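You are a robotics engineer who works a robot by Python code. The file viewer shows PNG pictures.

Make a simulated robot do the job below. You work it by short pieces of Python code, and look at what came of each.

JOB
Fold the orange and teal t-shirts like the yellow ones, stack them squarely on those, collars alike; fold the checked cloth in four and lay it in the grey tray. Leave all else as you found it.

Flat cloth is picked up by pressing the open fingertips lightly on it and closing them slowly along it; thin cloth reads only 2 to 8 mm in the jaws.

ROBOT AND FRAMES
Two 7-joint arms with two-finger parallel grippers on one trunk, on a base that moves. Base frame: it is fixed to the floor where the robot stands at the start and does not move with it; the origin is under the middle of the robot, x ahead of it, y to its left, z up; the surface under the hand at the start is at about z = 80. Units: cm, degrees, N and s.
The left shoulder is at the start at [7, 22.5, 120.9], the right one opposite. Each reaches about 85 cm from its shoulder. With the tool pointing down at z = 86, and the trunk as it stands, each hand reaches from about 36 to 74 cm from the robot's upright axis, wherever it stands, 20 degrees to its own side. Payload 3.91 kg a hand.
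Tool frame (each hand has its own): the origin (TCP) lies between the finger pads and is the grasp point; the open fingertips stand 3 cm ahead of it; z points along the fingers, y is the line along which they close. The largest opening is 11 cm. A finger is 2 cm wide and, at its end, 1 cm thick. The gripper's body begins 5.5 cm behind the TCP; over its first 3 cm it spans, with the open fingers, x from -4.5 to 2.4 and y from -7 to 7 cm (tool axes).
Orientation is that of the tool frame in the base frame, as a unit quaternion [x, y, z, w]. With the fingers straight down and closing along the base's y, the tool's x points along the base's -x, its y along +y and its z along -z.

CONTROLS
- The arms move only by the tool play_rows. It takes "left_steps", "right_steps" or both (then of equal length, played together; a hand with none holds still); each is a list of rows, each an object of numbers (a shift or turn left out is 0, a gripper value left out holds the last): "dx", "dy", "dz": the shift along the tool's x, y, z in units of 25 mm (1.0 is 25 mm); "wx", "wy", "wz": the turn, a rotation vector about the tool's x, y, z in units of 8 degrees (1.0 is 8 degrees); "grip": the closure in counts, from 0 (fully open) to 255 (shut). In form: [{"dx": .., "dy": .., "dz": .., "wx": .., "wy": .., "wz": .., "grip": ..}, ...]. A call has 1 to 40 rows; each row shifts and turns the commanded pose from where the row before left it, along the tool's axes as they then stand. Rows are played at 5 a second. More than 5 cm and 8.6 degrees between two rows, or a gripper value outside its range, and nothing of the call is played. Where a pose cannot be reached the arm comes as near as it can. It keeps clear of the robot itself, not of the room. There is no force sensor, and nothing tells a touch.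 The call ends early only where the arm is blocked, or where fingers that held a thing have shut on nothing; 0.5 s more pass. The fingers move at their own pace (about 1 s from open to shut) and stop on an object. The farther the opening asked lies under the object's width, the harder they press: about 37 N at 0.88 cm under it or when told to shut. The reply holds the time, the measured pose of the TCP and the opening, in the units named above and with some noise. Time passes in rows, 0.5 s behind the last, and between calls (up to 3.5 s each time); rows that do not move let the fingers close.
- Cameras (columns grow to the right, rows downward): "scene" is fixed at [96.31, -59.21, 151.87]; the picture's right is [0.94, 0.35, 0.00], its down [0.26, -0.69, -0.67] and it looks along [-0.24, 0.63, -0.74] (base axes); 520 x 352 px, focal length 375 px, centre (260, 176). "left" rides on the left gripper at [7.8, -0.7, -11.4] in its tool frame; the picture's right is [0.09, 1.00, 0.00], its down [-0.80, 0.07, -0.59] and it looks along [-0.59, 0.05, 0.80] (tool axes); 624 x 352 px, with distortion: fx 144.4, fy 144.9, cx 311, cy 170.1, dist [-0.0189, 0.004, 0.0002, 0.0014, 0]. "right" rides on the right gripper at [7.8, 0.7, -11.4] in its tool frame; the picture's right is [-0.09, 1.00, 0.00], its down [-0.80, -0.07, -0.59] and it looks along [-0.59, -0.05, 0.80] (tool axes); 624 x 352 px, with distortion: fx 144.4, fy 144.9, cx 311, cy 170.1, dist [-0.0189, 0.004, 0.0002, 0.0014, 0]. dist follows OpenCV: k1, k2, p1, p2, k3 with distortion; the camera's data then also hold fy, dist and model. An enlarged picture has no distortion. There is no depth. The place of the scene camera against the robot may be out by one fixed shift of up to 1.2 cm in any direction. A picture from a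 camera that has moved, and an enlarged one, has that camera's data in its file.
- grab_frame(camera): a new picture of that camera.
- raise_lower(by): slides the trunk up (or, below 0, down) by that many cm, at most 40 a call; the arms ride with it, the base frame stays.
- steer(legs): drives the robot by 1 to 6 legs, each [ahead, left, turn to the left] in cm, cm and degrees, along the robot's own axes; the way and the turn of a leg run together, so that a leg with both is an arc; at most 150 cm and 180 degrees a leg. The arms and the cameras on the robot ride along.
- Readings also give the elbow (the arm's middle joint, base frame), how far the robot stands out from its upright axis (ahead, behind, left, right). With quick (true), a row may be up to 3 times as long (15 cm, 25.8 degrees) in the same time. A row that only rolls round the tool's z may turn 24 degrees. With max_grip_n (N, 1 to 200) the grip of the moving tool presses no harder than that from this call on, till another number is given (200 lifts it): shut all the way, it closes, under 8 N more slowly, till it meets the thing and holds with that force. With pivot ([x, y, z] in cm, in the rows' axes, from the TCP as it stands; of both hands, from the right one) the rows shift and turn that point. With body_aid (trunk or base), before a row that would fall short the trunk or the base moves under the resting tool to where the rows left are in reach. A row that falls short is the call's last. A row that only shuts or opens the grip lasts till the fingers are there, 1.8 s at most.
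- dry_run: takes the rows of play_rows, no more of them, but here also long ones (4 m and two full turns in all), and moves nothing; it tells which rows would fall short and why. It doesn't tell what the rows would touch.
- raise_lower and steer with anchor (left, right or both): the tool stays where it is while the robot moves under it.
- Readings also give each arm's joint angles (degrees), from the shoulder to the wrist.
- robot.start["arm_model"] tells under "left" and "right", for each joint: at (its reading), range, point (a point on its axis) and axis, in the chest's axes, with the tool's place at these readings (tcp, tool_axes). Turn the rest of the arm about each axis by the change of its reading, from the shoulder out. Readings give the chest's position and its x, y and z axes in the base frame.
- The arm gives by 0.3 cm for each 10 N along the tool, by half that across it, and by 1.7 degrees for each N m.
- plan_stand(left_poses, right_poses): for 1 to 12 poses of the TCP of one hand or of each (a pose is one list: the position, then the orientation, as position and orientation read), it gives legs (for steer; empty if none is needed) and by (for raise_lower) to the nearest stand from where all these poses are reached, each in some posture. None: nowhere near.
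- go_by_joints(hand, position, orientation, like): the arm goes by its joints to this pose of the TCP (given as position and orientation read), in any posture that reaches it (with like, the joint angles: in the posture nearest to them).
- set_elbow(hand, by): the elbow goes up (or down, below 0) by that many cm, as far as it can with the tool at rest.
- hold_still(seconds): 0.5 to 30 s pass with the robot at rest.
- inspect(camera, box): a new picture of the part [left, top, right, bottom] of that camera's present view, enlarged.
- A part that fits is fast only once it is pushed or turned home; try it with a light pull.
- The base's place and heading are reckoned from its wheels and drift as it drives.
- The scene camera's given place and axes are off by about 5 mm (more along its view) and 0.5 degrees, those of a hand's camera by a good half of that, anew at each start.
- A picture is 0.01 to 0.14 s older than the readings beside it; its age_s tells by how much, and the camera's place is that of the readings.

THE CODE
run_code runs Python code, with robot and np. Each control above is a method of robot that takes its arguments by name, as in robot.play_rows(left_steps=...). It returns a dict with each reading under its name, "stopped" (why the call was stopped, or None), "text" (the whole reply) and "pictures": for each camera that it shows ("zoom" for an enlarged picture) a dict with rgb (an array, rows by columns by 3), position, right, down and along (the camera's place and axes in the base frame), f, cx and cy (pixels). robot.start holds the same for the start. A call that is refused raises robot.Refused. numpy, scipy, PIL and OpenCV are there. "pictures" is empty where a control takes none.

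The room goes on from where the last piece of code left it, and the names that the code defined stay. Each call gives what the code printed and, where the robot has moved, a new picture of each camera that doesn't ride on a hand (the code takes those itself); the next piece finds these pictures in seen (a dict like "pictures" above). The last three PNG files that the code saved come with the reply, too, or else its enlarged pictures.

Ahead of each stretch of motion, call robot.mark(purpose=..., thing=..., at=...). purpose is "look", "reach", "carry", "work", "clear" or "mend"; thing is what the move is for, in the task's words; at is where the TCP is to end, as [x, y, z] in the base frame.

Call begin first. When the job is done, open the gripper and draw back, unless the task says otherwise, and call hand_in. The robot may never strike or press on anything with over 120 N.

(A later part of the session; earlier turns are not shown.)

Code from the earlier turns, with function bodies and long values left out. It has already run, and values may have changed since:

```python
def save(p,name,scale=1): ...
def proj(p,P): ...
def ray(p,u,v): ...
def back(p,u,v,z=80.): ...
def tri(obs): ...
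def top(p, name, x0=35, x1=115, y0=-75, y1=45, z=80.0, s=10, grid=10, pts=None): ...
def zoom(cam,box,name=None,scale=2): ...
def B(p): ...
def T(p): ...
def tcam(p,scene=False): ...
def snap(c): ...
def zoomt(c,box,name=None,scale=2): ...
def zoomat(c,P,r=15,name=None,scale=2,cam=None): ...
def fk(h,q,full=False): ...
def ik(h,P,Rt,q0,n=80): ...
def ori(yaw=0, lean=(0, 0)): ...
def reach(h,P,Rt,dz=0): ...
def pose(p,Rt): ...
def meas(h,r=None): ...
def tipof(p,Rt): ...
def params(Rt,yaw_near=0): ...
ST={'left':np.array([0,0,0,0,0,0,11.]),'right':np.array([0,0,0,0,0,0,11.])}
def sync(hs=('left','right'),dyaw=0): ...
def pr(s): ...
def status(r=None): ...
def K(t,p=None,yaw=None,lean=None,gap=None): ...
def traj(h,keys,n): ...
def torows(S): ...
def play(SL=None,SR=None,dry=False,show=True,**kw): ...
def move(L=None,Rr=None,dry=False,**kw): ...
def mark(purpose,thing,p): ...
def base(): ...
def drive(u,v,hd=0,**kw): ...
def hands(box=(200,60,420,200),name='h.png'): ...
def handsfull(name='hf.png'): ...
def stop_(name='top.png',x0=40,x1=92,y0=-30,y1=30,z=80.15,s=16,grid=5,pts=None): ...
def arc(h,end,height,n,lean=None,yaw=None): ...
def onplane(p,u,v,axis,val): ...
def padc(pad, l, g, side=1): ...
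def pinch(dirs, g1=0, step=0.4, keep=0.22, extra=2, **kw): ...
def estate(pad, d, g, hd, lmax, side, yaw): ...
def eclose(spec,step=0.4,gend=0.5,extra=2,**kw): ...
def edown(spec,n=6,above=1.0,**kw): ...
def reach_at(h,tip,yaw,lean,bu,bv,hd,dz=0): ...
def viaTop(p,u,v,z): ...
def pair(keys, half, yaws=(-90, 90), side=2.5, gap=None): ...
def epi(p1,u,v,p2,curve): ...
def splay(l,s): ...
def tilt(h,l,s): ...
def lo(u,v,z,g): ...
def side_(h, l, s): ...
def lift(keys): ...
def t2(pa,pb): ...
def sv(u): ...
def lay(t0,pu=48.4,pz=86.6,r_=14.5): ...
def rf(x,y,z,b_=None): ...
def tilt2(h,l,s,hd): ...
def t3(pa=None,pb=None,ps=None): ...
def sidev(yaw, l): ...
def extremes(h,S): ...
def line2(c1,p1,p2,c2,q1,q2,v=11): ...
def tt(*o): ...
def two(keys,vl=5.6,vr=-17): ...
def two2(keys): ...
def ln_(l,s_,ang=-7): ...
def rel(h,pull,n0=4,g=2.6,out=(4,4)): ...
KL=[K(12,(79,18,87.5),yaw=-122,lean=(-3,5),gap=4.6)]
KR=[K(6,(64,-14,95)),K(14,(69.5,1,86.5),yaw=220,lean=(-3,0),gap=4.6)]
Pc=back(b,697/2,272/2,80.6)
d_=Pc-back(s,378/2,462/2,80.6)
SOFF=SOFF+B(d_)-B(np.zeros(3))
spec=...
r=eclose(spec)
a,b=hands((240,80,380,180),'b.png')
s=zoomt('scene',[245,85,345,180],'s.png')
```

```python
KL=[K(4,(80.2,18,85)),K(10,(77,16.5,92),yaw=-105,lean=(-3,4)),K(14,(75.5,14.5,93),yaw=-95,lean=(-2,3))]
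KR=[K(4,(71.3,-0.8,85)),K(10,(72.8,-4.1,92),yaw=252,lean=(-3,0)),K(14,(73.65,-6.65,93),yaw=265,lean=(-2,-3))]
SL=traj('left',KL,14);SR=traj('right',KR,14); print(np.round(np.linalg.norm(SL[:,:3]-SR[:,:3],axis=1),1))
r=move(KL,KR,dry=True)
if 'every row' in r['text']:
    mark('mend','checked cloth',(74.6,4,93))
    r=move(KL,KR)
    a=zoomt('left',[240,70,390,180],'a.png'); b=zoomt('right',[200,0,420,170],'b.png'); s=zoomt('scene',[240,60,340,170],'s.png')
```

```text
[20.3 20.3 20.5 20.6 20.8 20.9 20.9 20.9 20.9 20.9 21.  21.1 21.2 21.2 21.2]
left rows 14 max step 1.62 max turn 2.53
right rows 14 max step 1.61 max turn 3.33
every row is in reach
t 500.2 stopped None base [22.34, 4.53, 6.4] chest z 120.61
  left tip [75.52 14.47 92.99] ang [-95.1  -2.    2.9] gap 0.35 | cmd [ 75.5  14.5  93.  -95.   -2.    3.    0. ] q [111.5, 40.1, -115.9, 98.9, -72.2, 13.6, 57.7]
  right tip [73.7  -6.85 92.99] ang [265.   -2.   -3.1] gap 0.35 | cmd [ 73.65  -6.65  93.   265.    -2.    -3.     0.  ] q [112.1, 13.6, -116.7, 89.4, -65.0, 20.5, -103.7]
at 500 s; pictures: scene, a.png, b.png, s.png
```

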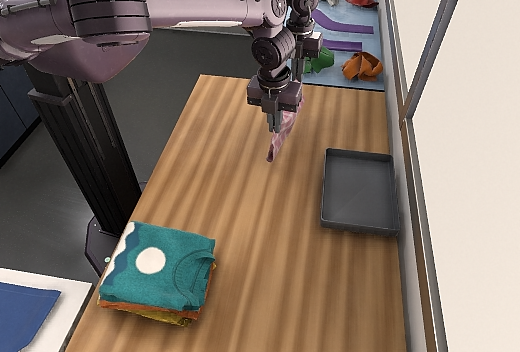

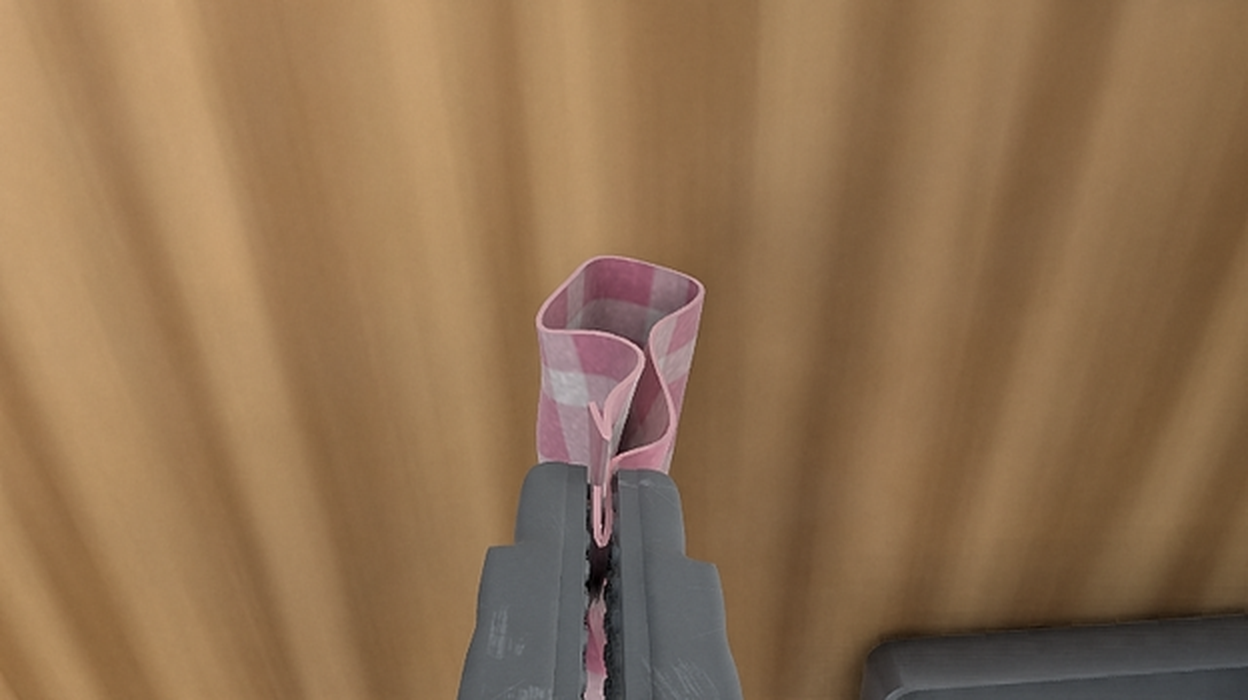

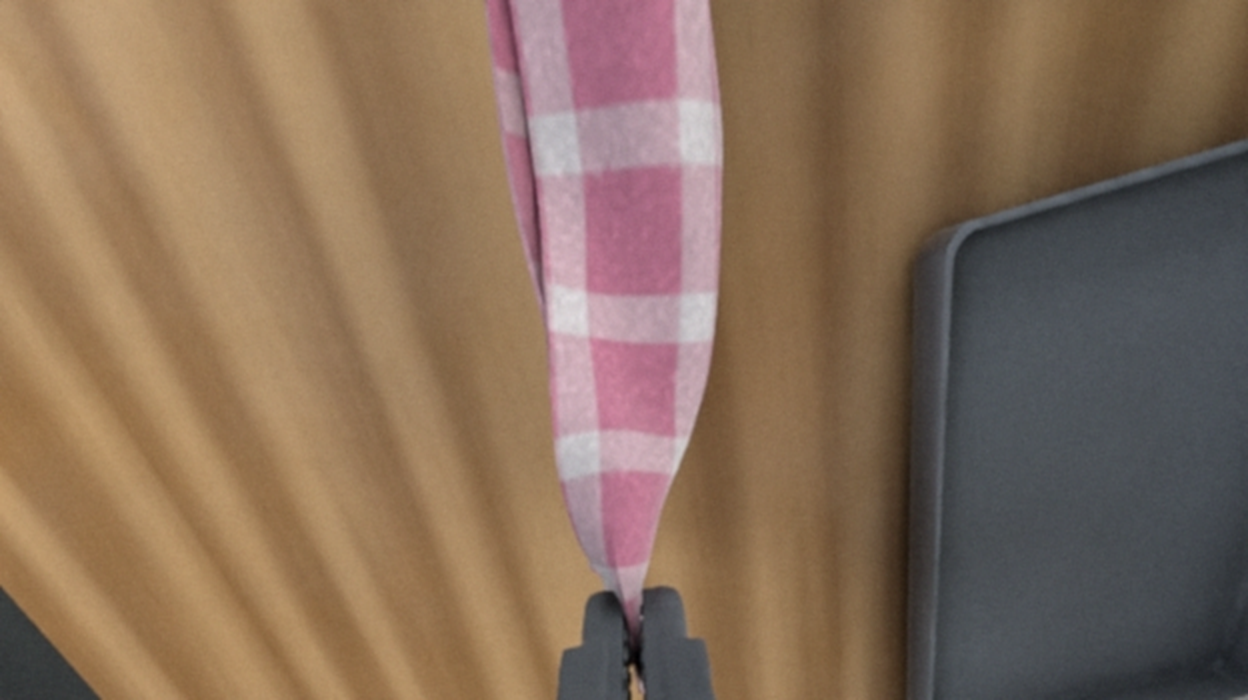

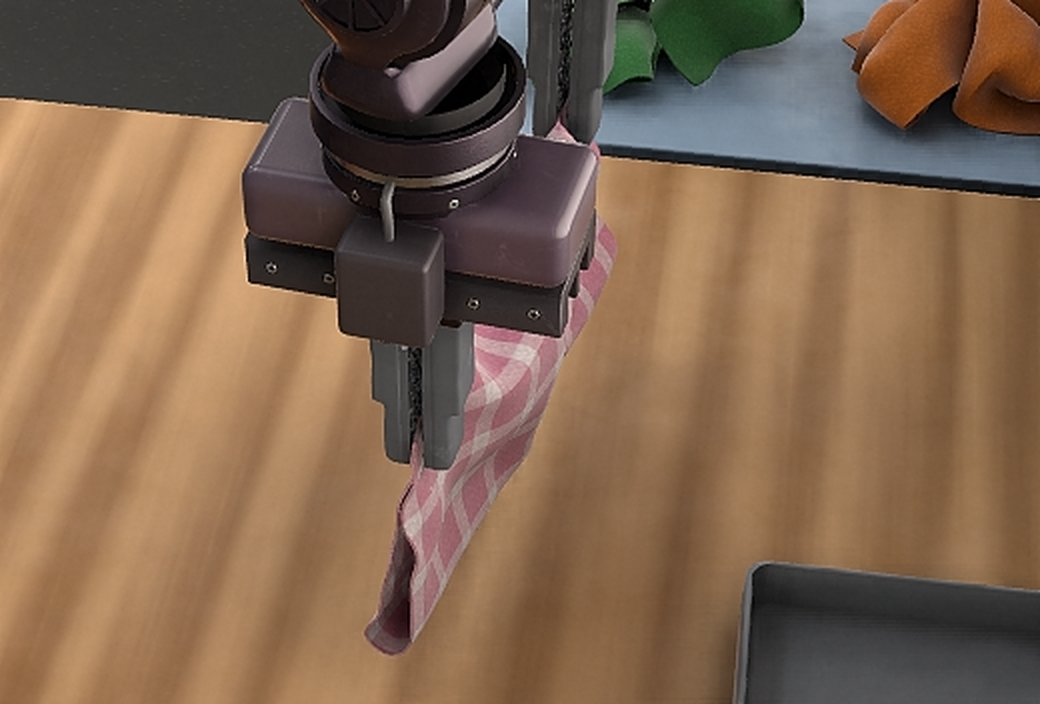

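```python
f_=np.array([np.cos(np.radians(-5)),np.sin(np.radians(-5))]); L0=ST['left'][:2].copy(); R0=ST['right'][:2].copy()
ks=[(3,1.5,90.5,4),(6,-0.8,88,12),(10,-5.2,84.8,24),(15,-10,81.4,38)]
KL=[K(t,(*(L0+al*f_),z),lean=ln_(l,3,-5)) for t,al,z,l in ks]; KR=[K(t,(*(R0+al*f_),z),lean=ln_(l,-3,-5)) for t,al,z,l in ks]
r=move(KL,KR,dry=True)
if 'every row' in r['text']:
    mark('mend','checked cloth',(64.6,4.8,81.4))
    r=move(KL,KR)
    a=zoomt('left',[250,80,420,195],'a.png'); s=zoomt('scene',[215,90,315,185],'s.png')
```

```text
left rows 15 max step 1.71 max turn 3.0
right rows 15 max step 1.71 max turn 3.0
every row is in reach
t 503.9 stopped None base [22.34, 4.53, 6.4] chest z 120.73
  left tip [65.53 15.43 81.41] ang [-95.1 -37.5   6.2] gap 0.35 | cmd [ 65.54  15.37  81.4  -95.   -37.59   6.3    0.  ] q [85.5, 65.6, -129.4, 133.9, -17.4, -56.6, 31.3]
  right tip [63.79 -5.96 81.31] ang [265.  -38.1   0.4] gap 0.35 | cmd [ 63.69  -5.78  81.4  265.   -38.12   0.32   0.  ] q [97.9, 1.8, -129.1, 118.9, -66.2, -46.5, -61.9]
at 504 s; pictures: scene, a.png, s.png
```

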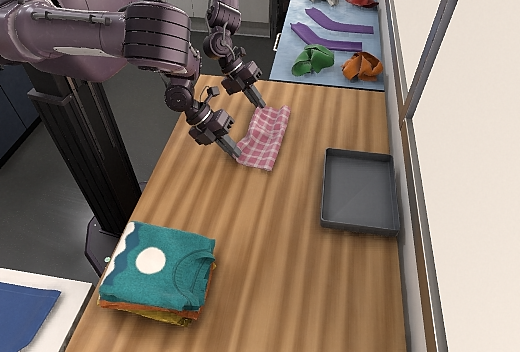

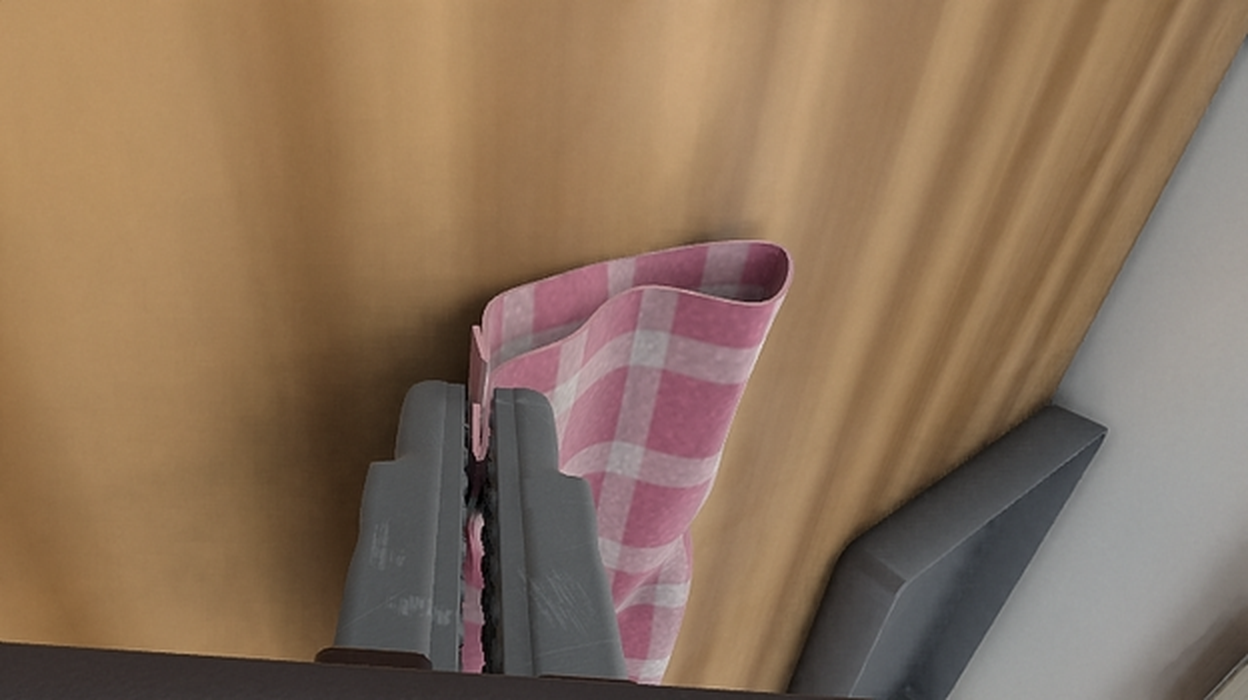

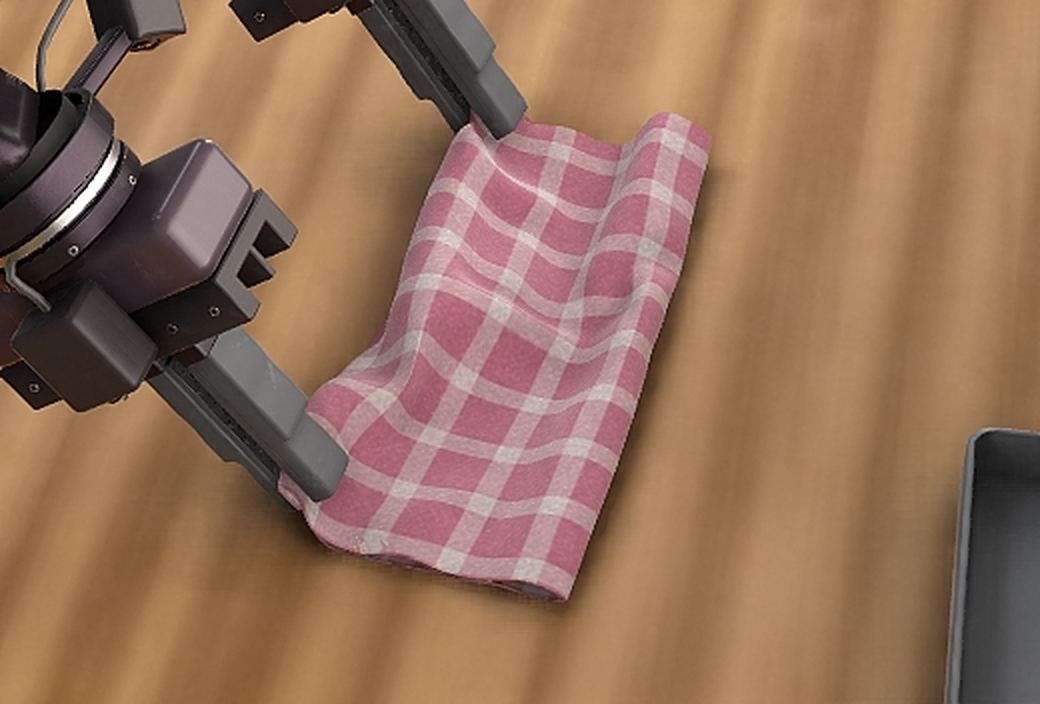

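```python
L0=ST['left'][:2].copy(); R0=ST['right'][:2].copy()
ks=[(4,-0.6,83.0,12),(8,-0.8,82.2,-10),(12,-0.1,80.55,-8)]
KL=[K(t,(*(L0+al*f_),z),lean=ln_(l,2,-5)) for t,al,z,l in ks]; KR=[K(t,(*(R0+al*f_),z),lean=ln_(l,-2,-5)) for t,al,z,l in ks]
r=move(KL,KR,dry=True)
if 'every row' in r['text']:
    mark('mend','checked cloth',(64.5,4.8,80.5))
    r=move(KL,KR)
    b=zoomt('right',[200,0,420,170],'b.png'); s=zoomt('scene',[215,90,315,185],'s.png')
```

```text
left rows 12 max step 0.72 max turn 6.5
right rows 12 max step 0.72 max turn 6.5
every row is in reach
t 506.8 stopped None base [22.34, 4.53, 6.4] chest z 120.73
  left tip [65.45 15.35 80.5 ] ang [-94.7   8.5   1.4] gap 0.35 | cmd [ 65.44  15.38  80.55 -95.     8.14   1.3    0.  ] q [92.3, 43.5, -114.1, 104.6, -70.0, 4.1, 60.1]
  right tip [63.67 -5.99 80.55] ang [264.8   7.8  -2.5] gap 0.35 | cmd [ 63.59  -5.77  80.55 265.     7.8   -2.69   0.  ] q [98.0, 12.7, -120.8, 95.8, -59.5, 12.9, -97.4]
at 507 s; pictures: scene, b.png, s.png
```

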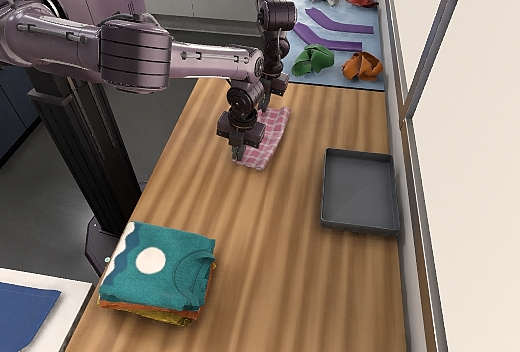

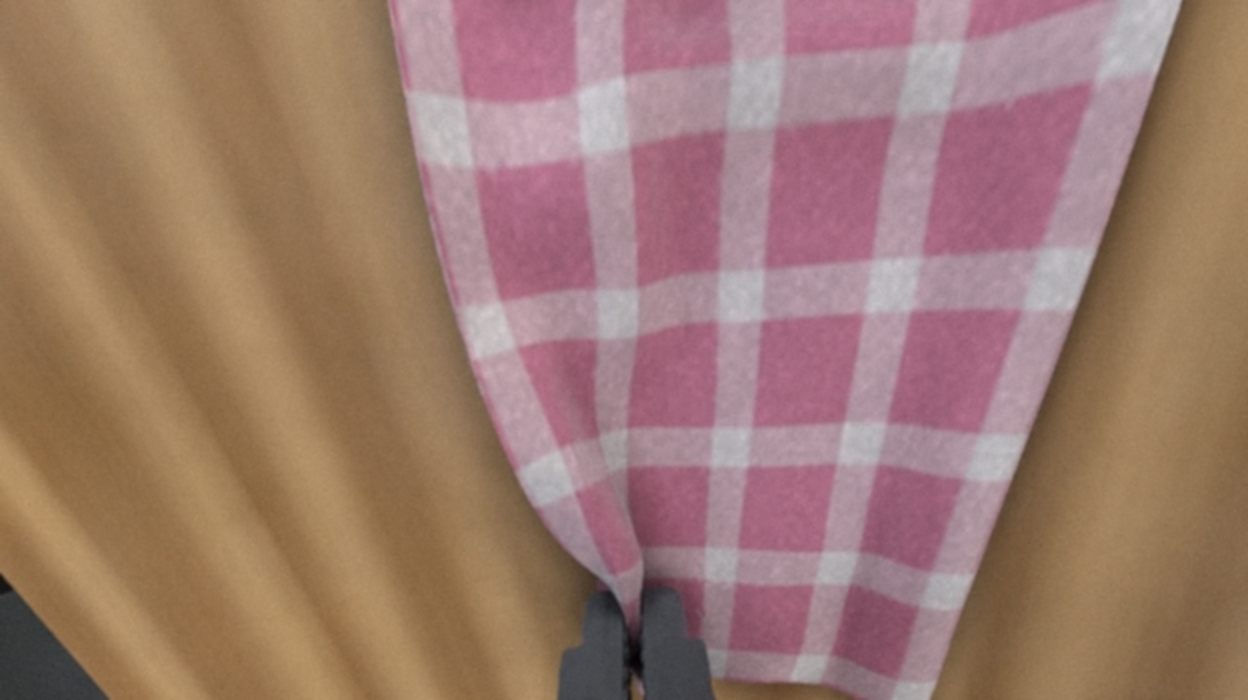

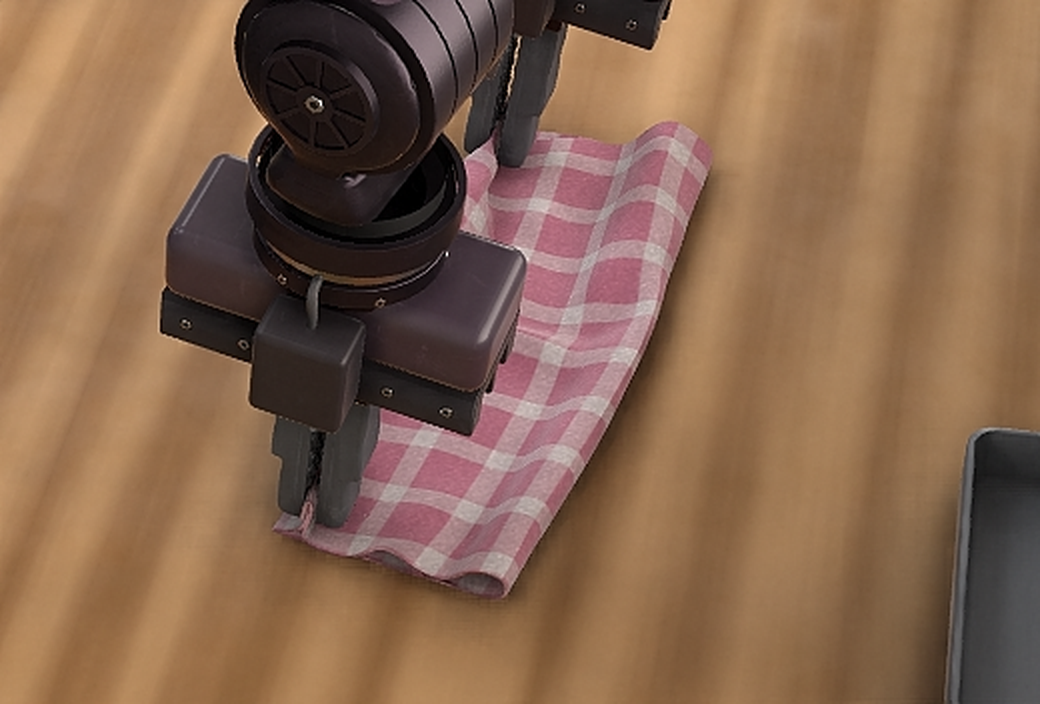

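```python
status()
```

```text
t 506.8 stopped None base [22.34, 4.53, 6.4] chest z 120.73
  left tip [65.45 15.35 80.5 ] ang [-94.7   8.5   1.4] gap 0.35 | cmd [ 65.44  15.38  80.55 -95.     8.14   1.3    0.  ] q [92.3, 43.5, -114.1, 104.6, -70.0, 4.1, 60.1]
  right tip [63.67 -5.99 80.55] ang [264.8   7.8  -2.5] gap 0.35 | cmd [ 63.59  -5.77  80.55 265.     7.8   -2.69   0.  ] q [98.0, 12.7, -120.8, 95.8, -59.5, 12.9, -97.4]
at 507 s; pictures: none, as the robot has not moved
```

```python
a,b=handsfull('hf.png')
hands((200,60,420,200),'h.png')
stop_('top.png',50,90,-20,28,s=18)
```

```text
at 507 s; pictures: hf.png, h.png, top.png
```

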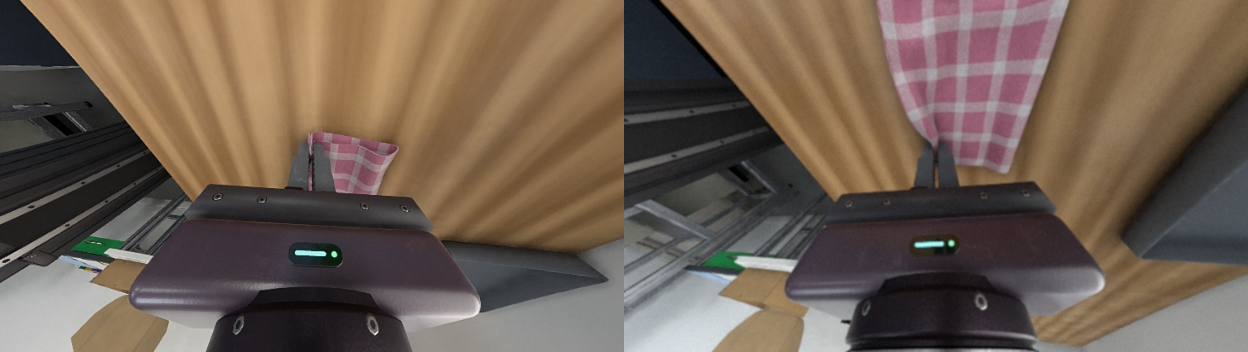

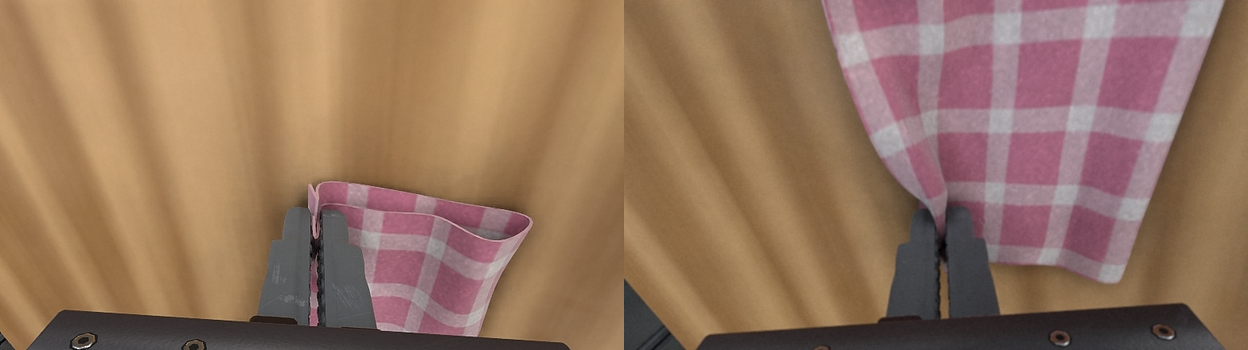

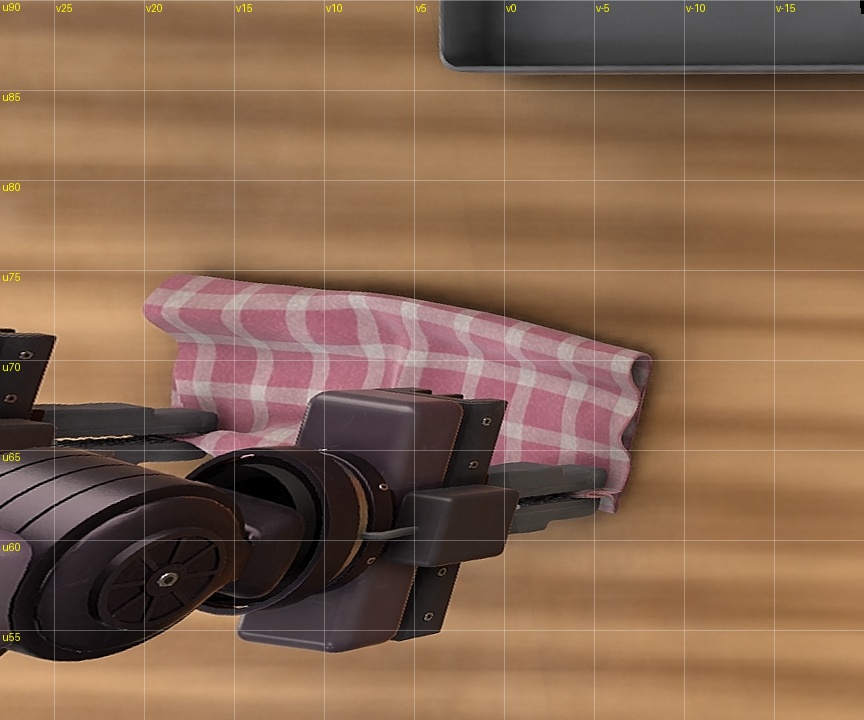

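```python
def openfix(hs,g=3.4,step=0.5,dirs=None,extra=1):
    out={}; n=int(np.ceil(g/step))
    for h in hs:
        st=ST[h].copy(); Rg=ori(st[3],st[4:6]); yy=Rg[:,1]; d=np.array(dirs[h],float); yy=yy*np.sign(yy[:2]@d)
        gs=np.r_[np.linspace(0,g,n+1),np.full(extra,g)]
        gl=np.r_[0,gs[:-1]]*0.7+gs*0.3
        S=np.tile(st,(len(gs),1)); S[:,6]=gs; S[:,:3]+=np.outer(np.maximum(gl-0.35,0)/2,yy); S[0]=st; out[h]=S
    return out
o=openfix(['left','right'],3.4,dirs={'left':-f_,'right':-f_})
print(o['left'].round(2))
mark('clear','checked cloth',o['left'][-1,:3])
play(o['left'],o['right'])
hands((200,60,420,200),'h.png')
stop_('top.png',50,90,-20,28,s=18)
```

```text
[[ 65.44  15.38  80.55 -95.     8.14   1.3    0.  ]
 [ 65.44  15.38  80.55 -95.     8.14   1.3    0.49]
 [ 65.3   15.39  80.57 -95.     8.14   1.3    0.97]
 [ 65.06  15.41  80.6  -95.     8.14   1.3    1.46]
 [ 64.82  15.44  80.64 -95.     8.14   1.3    1.94]
 [ 64.58  15.46  80.67 -95.     8.14   1.3    2.43]
 [ 64.34  15.48  80.7  -95.     8.14   1.3    2.91]
 [ 64.1   15.5   80.74 -95.     8.14   1.3    3.4 ]
 [ 63.93  15.52  80.76 -95.     8.14   1.3    3.4 ]]
t 508.9 stopped None base [22.34, 4.53, 6.4] chest z 120.73
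  left tip [63.95 15.57 80.73] ang [-94.9   8.2   1.5] gap 3.35 | cmd [ 63.93  15.52  80.76 -95.     8.14   1.3    3.4 ] q [92.3, 45.6, -113.9, 108.4, -70.1, 2.6, 61.6]
  right tip [62.14 -5.85 80.71] ang [264.8   7.6  -2.6] gap 3.39 | cmd [ 62.08  -5.64  80.76 265.     7.8   -2.69   3.4 ] q [98.1, 13.7, -120.3, 99.4, -59.6, 11.0, -95.2]
at 509 s; pictures: scene, h.png, top.png
```

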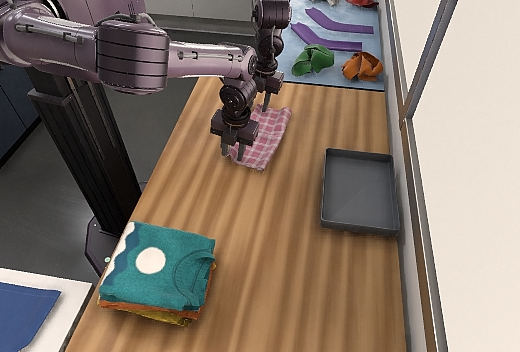

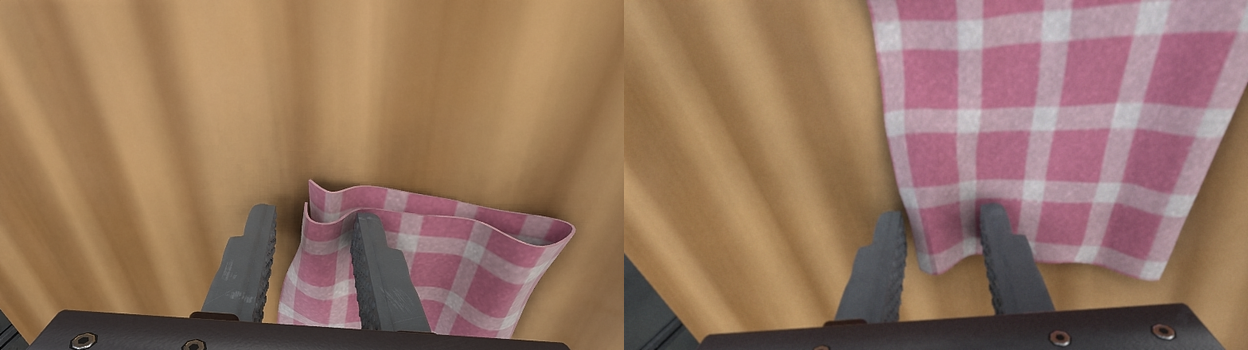

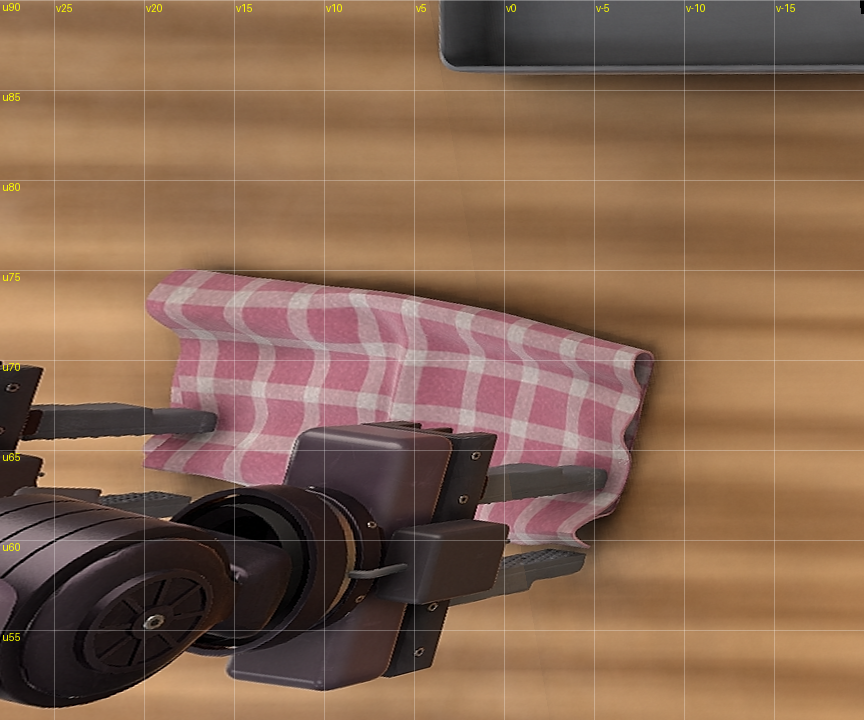

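```python
pl=ST['left'][:3].copy(); pr_=ST['right'][:3].copy()
park=np.array(rf(40,-28,100))
L=[K(2,pl+[0.1,0,0.8],yaw=-95,lean=ST['left'][4:6],gap=3.4),K(5,pl+[0.3,0,4.5],yaw=-90),K(16,(65,10,90),yaw=-25,lean=(0,4),gap=4)]
Rr=[K(2,pr_+[0.1,0,0.8],yaw=265,lean=ST['right'][4:6],gap=3.4),K(5,pr_+[0.3,-0.3,5]),K(10,(61.5,-16,96)),K(16,park,yaw=265,lean=(-8,-10))]
r=move(L,Rr,dry=True)
if 'every row' in r['text']:
    mark('clear','checked cloth',(65,10,90))
    move(L,Rr)
    stop_('top.png',50,90,-20,28,s=18)
    a=snap('left'); save(a,'l.png',2)
    top(a,'tl.png',50,90,-20,28,z=80.3,s=18,grid=5)
```

```text
left rows 16 max step 1.5 max turn 5.92
right rows 16 max step 3.47 max turn 1.24
every row is in reach
t 513.1 stopped None base [22.34, 4.53, 6.4] chest z 120.65
  left tip [65.09 10.   89.97] ang [-25.   -0.1   4. ] gap 3.98 | cmd [ 65.  10.  90. -25.   0.   4.   4.] q [104.0, 42.9, -108.8, 118.0, -73.1, 5.2, 144.4]
  right tip [ 60.28 -31.39  99.89] ang [265.1  -8.   -9.9] gap 3.39 | cmd [ 60.31 -31.14 100.   265.    -8.   -10.     3.4 ] q [134.4, 77.5, -120.9, 126.5, -82.0, 16.4, -130.7]
at 513 s; pictures: scene, top.png, l.png, tl.png
```

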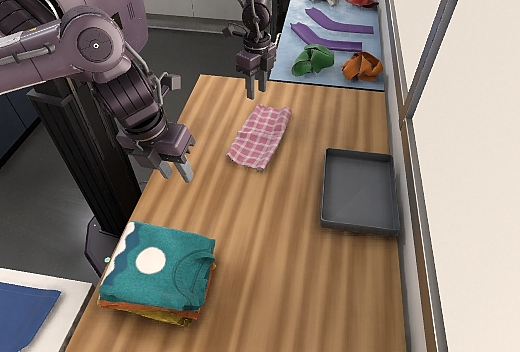

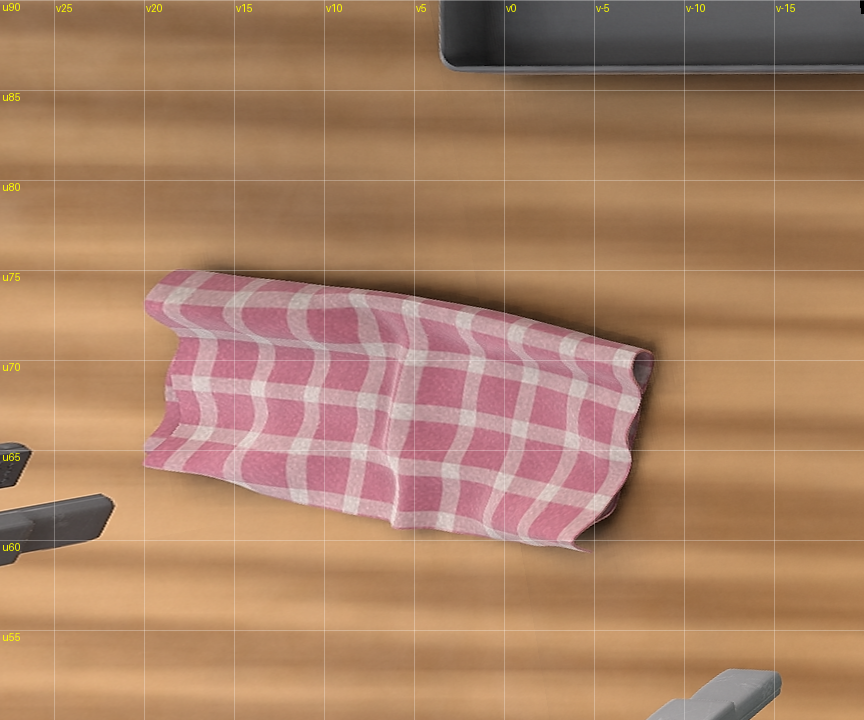

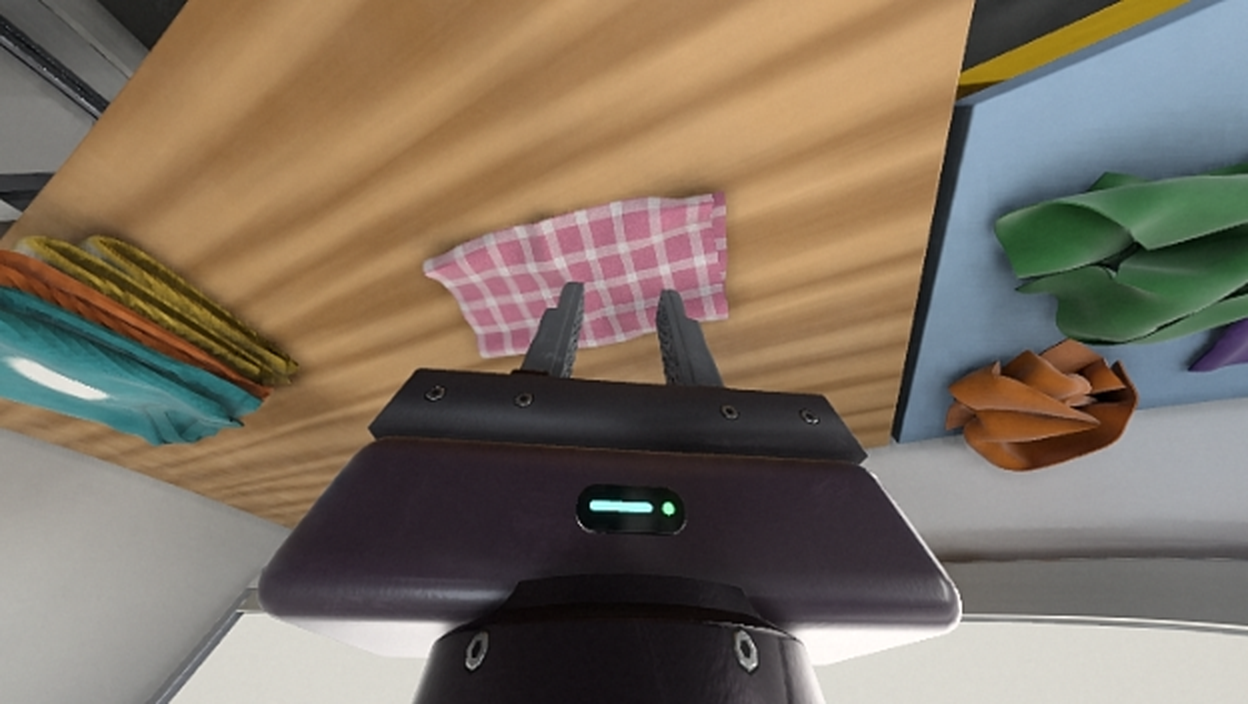

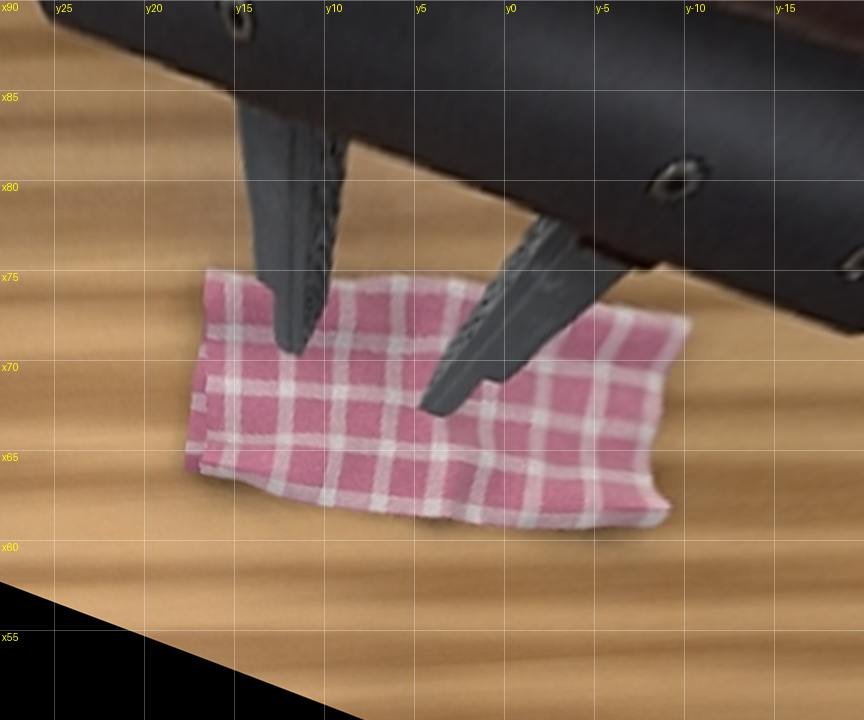

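```python
cs=zoomt('scene',(215,95,305,180),'s.png')
cl=zoomt('left',(200,80,380,195),'l.png')
print(cs['rgb'].shape,cl['rgb'].shape)
cr=snap('right'); save(cr,'r.png',2)
```

```text
(352, 520, 3) (350, 624, 3)
at 513 s; pictures: s.png, l.png, r.png
```

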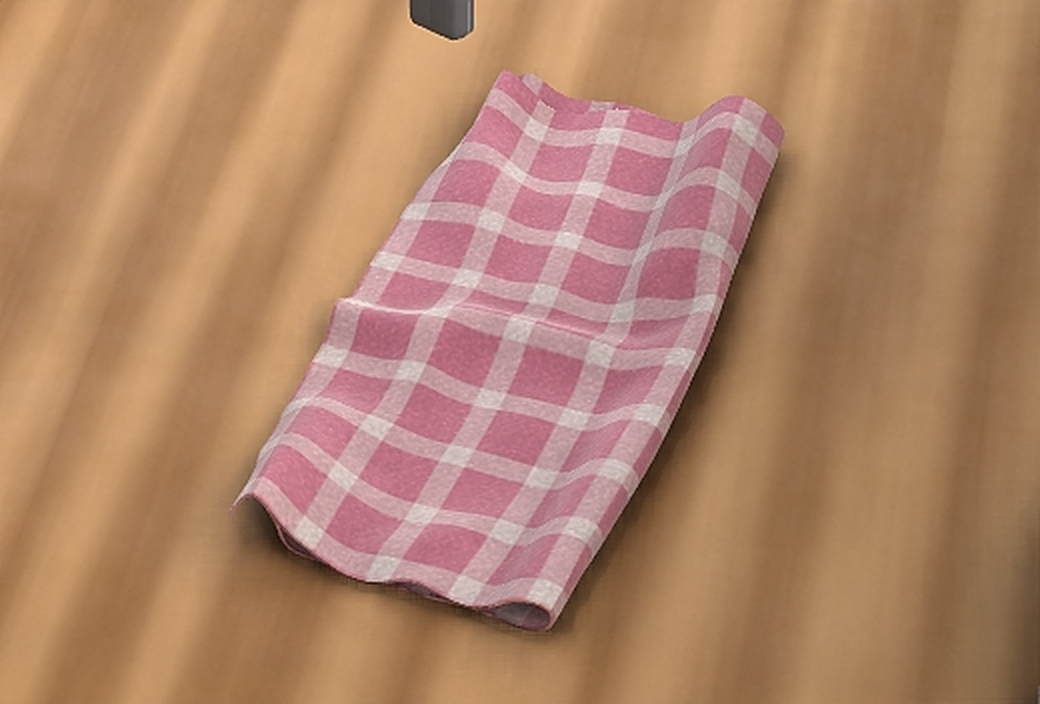

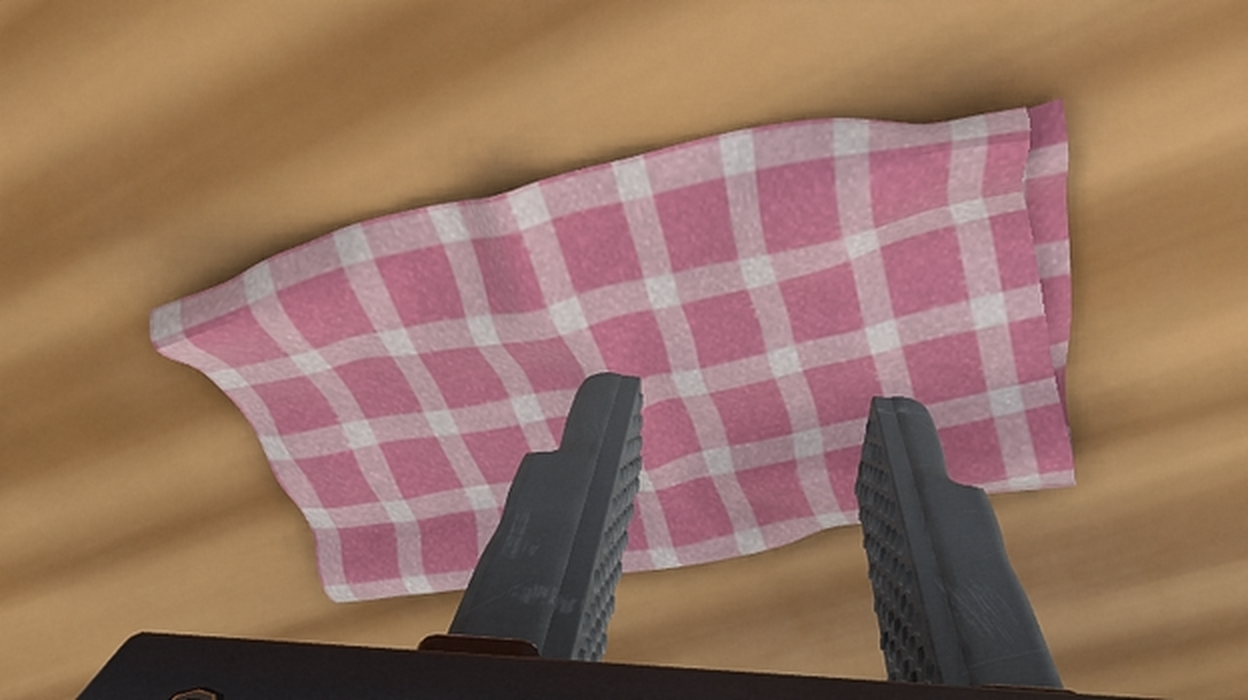

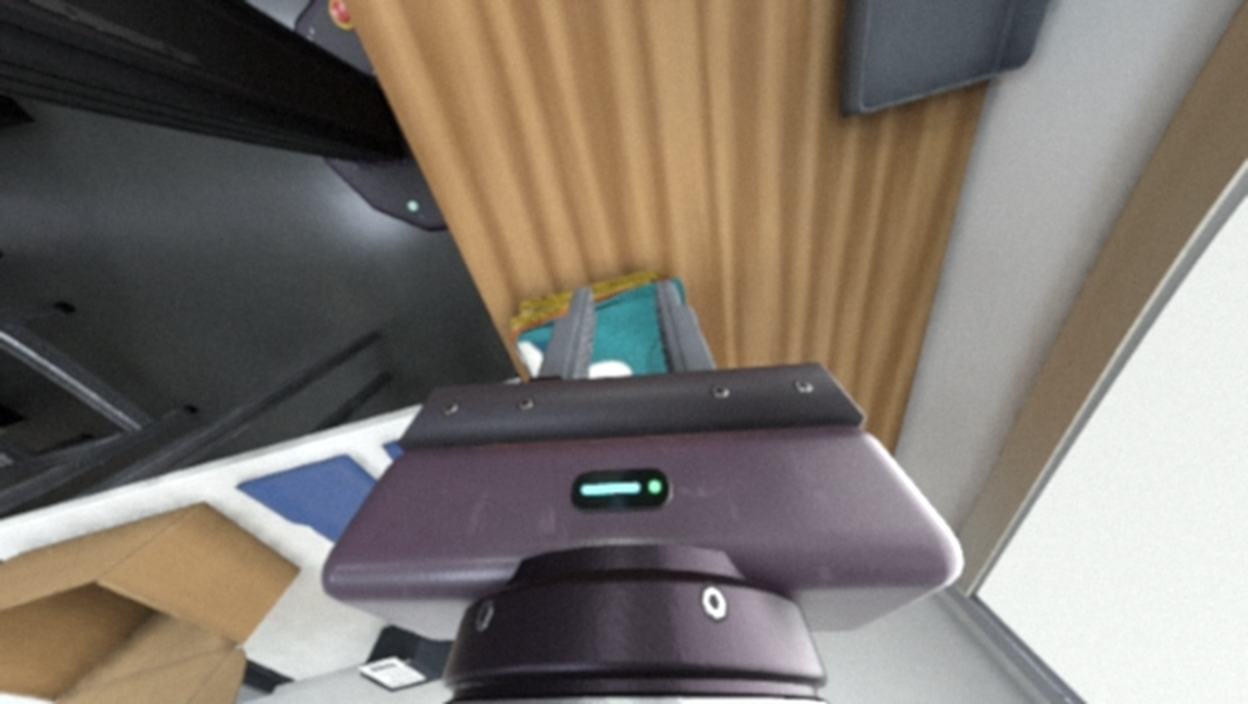

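```python
pts={'r1c0':((536,128),(968,209)),'r2c0':((611,136),(988,311)),'r3c0':((685,148),(1008,402)),
'r1c1':((515,172),(861,244)),'r2c1':((590,190),(880,337)),
'r1c2':((490,222),(758,271)),'r2c2':((568,240),(784,361)),'r3c2':((640,253),(806,442)),'r4c2':((714,245),(750,541)),
'r1c3':((466,279),(662,292)),'r2c3':((542,295),(689,382)),'r3c3':((620,316),(719,461)),
'r1c5':((408,371),(482,327)),'r2c5':((488,400),(527,410)),
'r1c6':((375,427),(399,342)),'r2c6':((456,455),(444,422)),'r3c6':((540,478),(481,498)),
'r1c7':((342,474),(310,362)),'r2c7':((420,514),(359,435)),'r3c7':((505,528),(400,511)),'r4c7':((580,528),(416,585)),
'r1c8':((307,533),(229,380)),'r2c8':((378,575),(273,446)),'r3c8':((465,592),(320,518)),'r4c8':((545,592),(340,594)),
'nearR':((232,512),(152,310)),'nearL':((503,71),(1027,108))}
for k,(a,b) in pts.items():
    print(k,*tt((cs,)+a,(cl,)+b), back(cl,b[0]/2,b[1]/2,80.5).round(2))
print(SOFF)
```

```text
r1c0 [65.83 15.24 81.12] [0.41, 0.41] [65.64 15.11 80.5 ]
r2c0 [68.65 15.21 81.12] [0.38, 0.38] [68.55 15.08 80.5 ]
r3c0 [71.5  15.19 81.01] [0.24, 0.24] [71.55 15.11 80.5 ]
r1c1 [65.63 12.4  81.37] [0.3, 0.3] [65.63 12.24 80.5 ]
r2c1 [68.4  12.19 81.06] [0.3, 0.3] [68.36 12.04 80.5 ]
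r1c2 [65.32  9.59 81.39] [0.18, 0.18] [65.44  9.37 80.5 ]
r2c2 [68.14  9.36 81.11] [0.2, 0.2] [68.21  9.18 80.5 ]
r3c2 [70.8   9.12 81.12] [0.12, 0.12] [71.03  8.95 80.5 ]
r4c2 [73.08  7.   83.17] [0.7, 0.7] [74.18  5.93 80.5 ]
r1c3 [65.04  6.8  81.11] [0.1, 0.1] [65.14  6.59 80.5 ]
r2c3 [67.8   6.45 81.08] [0.08, 0.08] [67.97  6.24 80.5 ]
r3c3 [70.66  6.18 80.81] [0.02, 0.02] [70.85  6.08 80.5 ]
r1c5 [64.13  1.58 81.4 ] [0.03, 0.03] [64.42  1.1  80.5 ]
r2c5 [67.   1.2 80.9] [0.11, 0.11] [67.28  1.02 80.5 ]
r1c6 [63.67 -1.11 81.27] [0.16, 0.16] [64.04 -1.56 80.5 ]
r2c6 [66.49 -1.55 80.89] [0.19, 0.19] [66.83 -1.76 80.5 ]
r3c6 [69.4  -2.02 80.79] [0.22, 0.22] [69.77 -2.17 80.5 ]
r1c7 [63.21 -3.81 81.62] [0.23, 0.23] [63.72 -4.62 80.5 ]
r2c7 [65.94 -4.46 80.92] [0.29, 0.29] [66.38 -4.73 80.5 ]
r3c7 [68.79 -4.77 81.1 ] [0.3, 0.3] [69.39 -5.19 80.5 ]
r4c7 [71.24 -5.3  82.04] [0.25, 0.25] [72.46 -6.59 80.5 ]
r1c8 [62.79 -6.61 81.62] [0.37, 0.37] [63.41 -7.52 80.5 ]
r2c8 [65.27 -7.42 81.  ] [0.41, 0.41] [65.84 -7.78 80.5 ]
r3c8 [68.12 -7.71 81.05] [0.41, 0.41] [68.79 -8.14 80.5 ]
r4c8 [70.7  -8.2  82.03] [0.35, 0.35] [71.99 -9.67 80.5 ]
nearR [60.3  -6.68 82.19] [0.27, 0.27] [60.78 -8.17 80.5 ]
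nearL [64.03 16.99 82.05] [0.7, 0.7] [63.75 16.92 80.5 ]
[-2.78057369  2.00518917  0.        ]
at 513 s; pictures: none, as the robot has not moved
```

```python
for n_ in ['spec','sp','spec2','SP']:
    if n_ in globals(): print(n_,globals()[n_])
d2=np.array([np.sin(np.radians(8)),np.cos(np.radians(8))])
edge=np.array([65.95,-8.25])
spec={'left':dict(pad=np.r_[edge+d2*2.2,80.12],d=d2,g=3.6,hd=0.28,lmax=7,side=(0,0),yaw=-8,gend=0.4)}
e=estate(**{k:v for k,v in spec['left'].items() if k!='gend'}); print(e)
L=[K(7,(65.8,-3,87.5)),K(12,e[:3]+[0,0,3.0],yaw=e[3],lean=e[4:6],gap=e[6])]
r=move(L,None,dry=True)
bp,bh=base(); print(bp,bh)
for tip,yaw,lean in [(e[:3],-8,e[4:6]),(e[:3],-8,(-1,-7)),((67.3,3,89),-7,(0,10)),((68.4,14.5,81.5),-4,(2,35)),((68.4,14.5,81.5),-4,(2,50))]:
    print(tip,reach_at('left',tip,yaw,lean,bp[0],bp[1],bh))
```

```text
spec {'left': {'pad': (80.75, 17.65, 80.12), 'd': (0.85, -0.52), 'g': 4.6, 'hd': 0.28, 'lmax': 8, 'side': (0, 0), 'yaw': -121.5, 'gend': 0.4}, 'right': {'pad': (71.4, -0.4, 80.18), 'd': (0.65, -0.76), 'g': 4.4, 'hd': 0.28, 'lmax': 8, 'side': (0, 0), 'yaw': 220.5, 'gend': 0.4}}
[66.00642811 -7.84849313 79.98       -8.         -0.62082945 -4.41743107  3.6       ]
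left rows 12 max step 2.57 max turn 1.58
every row is in reach
[22.79441978  0.10453145] -4.799999999999999
[66.00642811 -7.84849313 79.98      ] (array([  85.,   -1., -107.,   77.,  -77.,   -2.,  166.]), np.float64(0.0))
[66.00642811 -7.84849313 79.98      ] (array([  85.,   -4., -108.,   75.,  -79.,   -1.,  166.]), np.float64(0.0))
(67.3, 3, 89) (array([  97.,   34., -104.,  108.,  -69.,    5.,  161.]), np.float64(0.0))
(68.4, 14.5, 81.5) (array([  78.,   65., -104.,  102.,  -46.,   18.,  128.]), np.float64(0.02))
(68.4, 14.5, 81.5) (array([ 63.,  68., -92.,  97., -39.,  31., 121.]), np.float64(0.0))
at 513 s; pictures: scene
```

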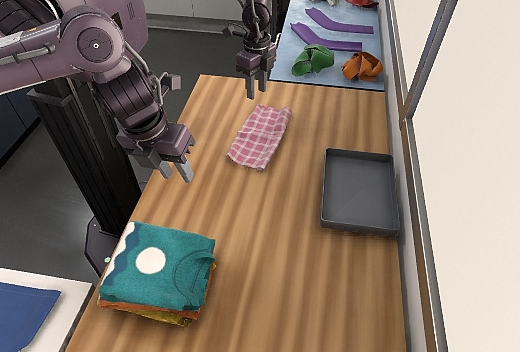

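```python
mark('reach','checked cloth',e[:3])
L=[K(6,(65.8,-3,86.8)),K(11,e[:3]+[0,0,2.6],yaw=e[3],lean=e[4:6],gap=e[6])]
move(L,None)
cl2=zoomt('left',(220,70,420,195),'l.png')
top(snap('left'),'tl.png',55,80,-16,12,z=80.4,s=28,grid=5,pts=[spec['left']['pad'],np.r_[edge,0]])
cs=zoomt('scene',(205,105,305,190),'s.png')
```

```text
t 515.8 stopped None base [22.34, 4.53, 6.4] chest z 120.7
  left tip [66.05 -7.83 82.51] ang [-8.  -0.5 -4.4] gap 3.67 | cmd [66.01 -7.85 82.58 -8.   -0.62 -4.42  3.6 ] q [92.5, -0.9, -109.8, 82.7, -74.9, 4.1, 170.6]
  right tip [ 60.28 -31.42  99.89] ang [265.1  -7.9 -10. ] gap 3.39 | cmd [ 60.31 -31.14 100.   265.    -8.   -10.     3.4 ] q [134.4, 77.4, -120.9, 126.6, -81.9, 16.3, -130.4]
at 516 s; pictures: scene, l.png, tl.png, s.png
```

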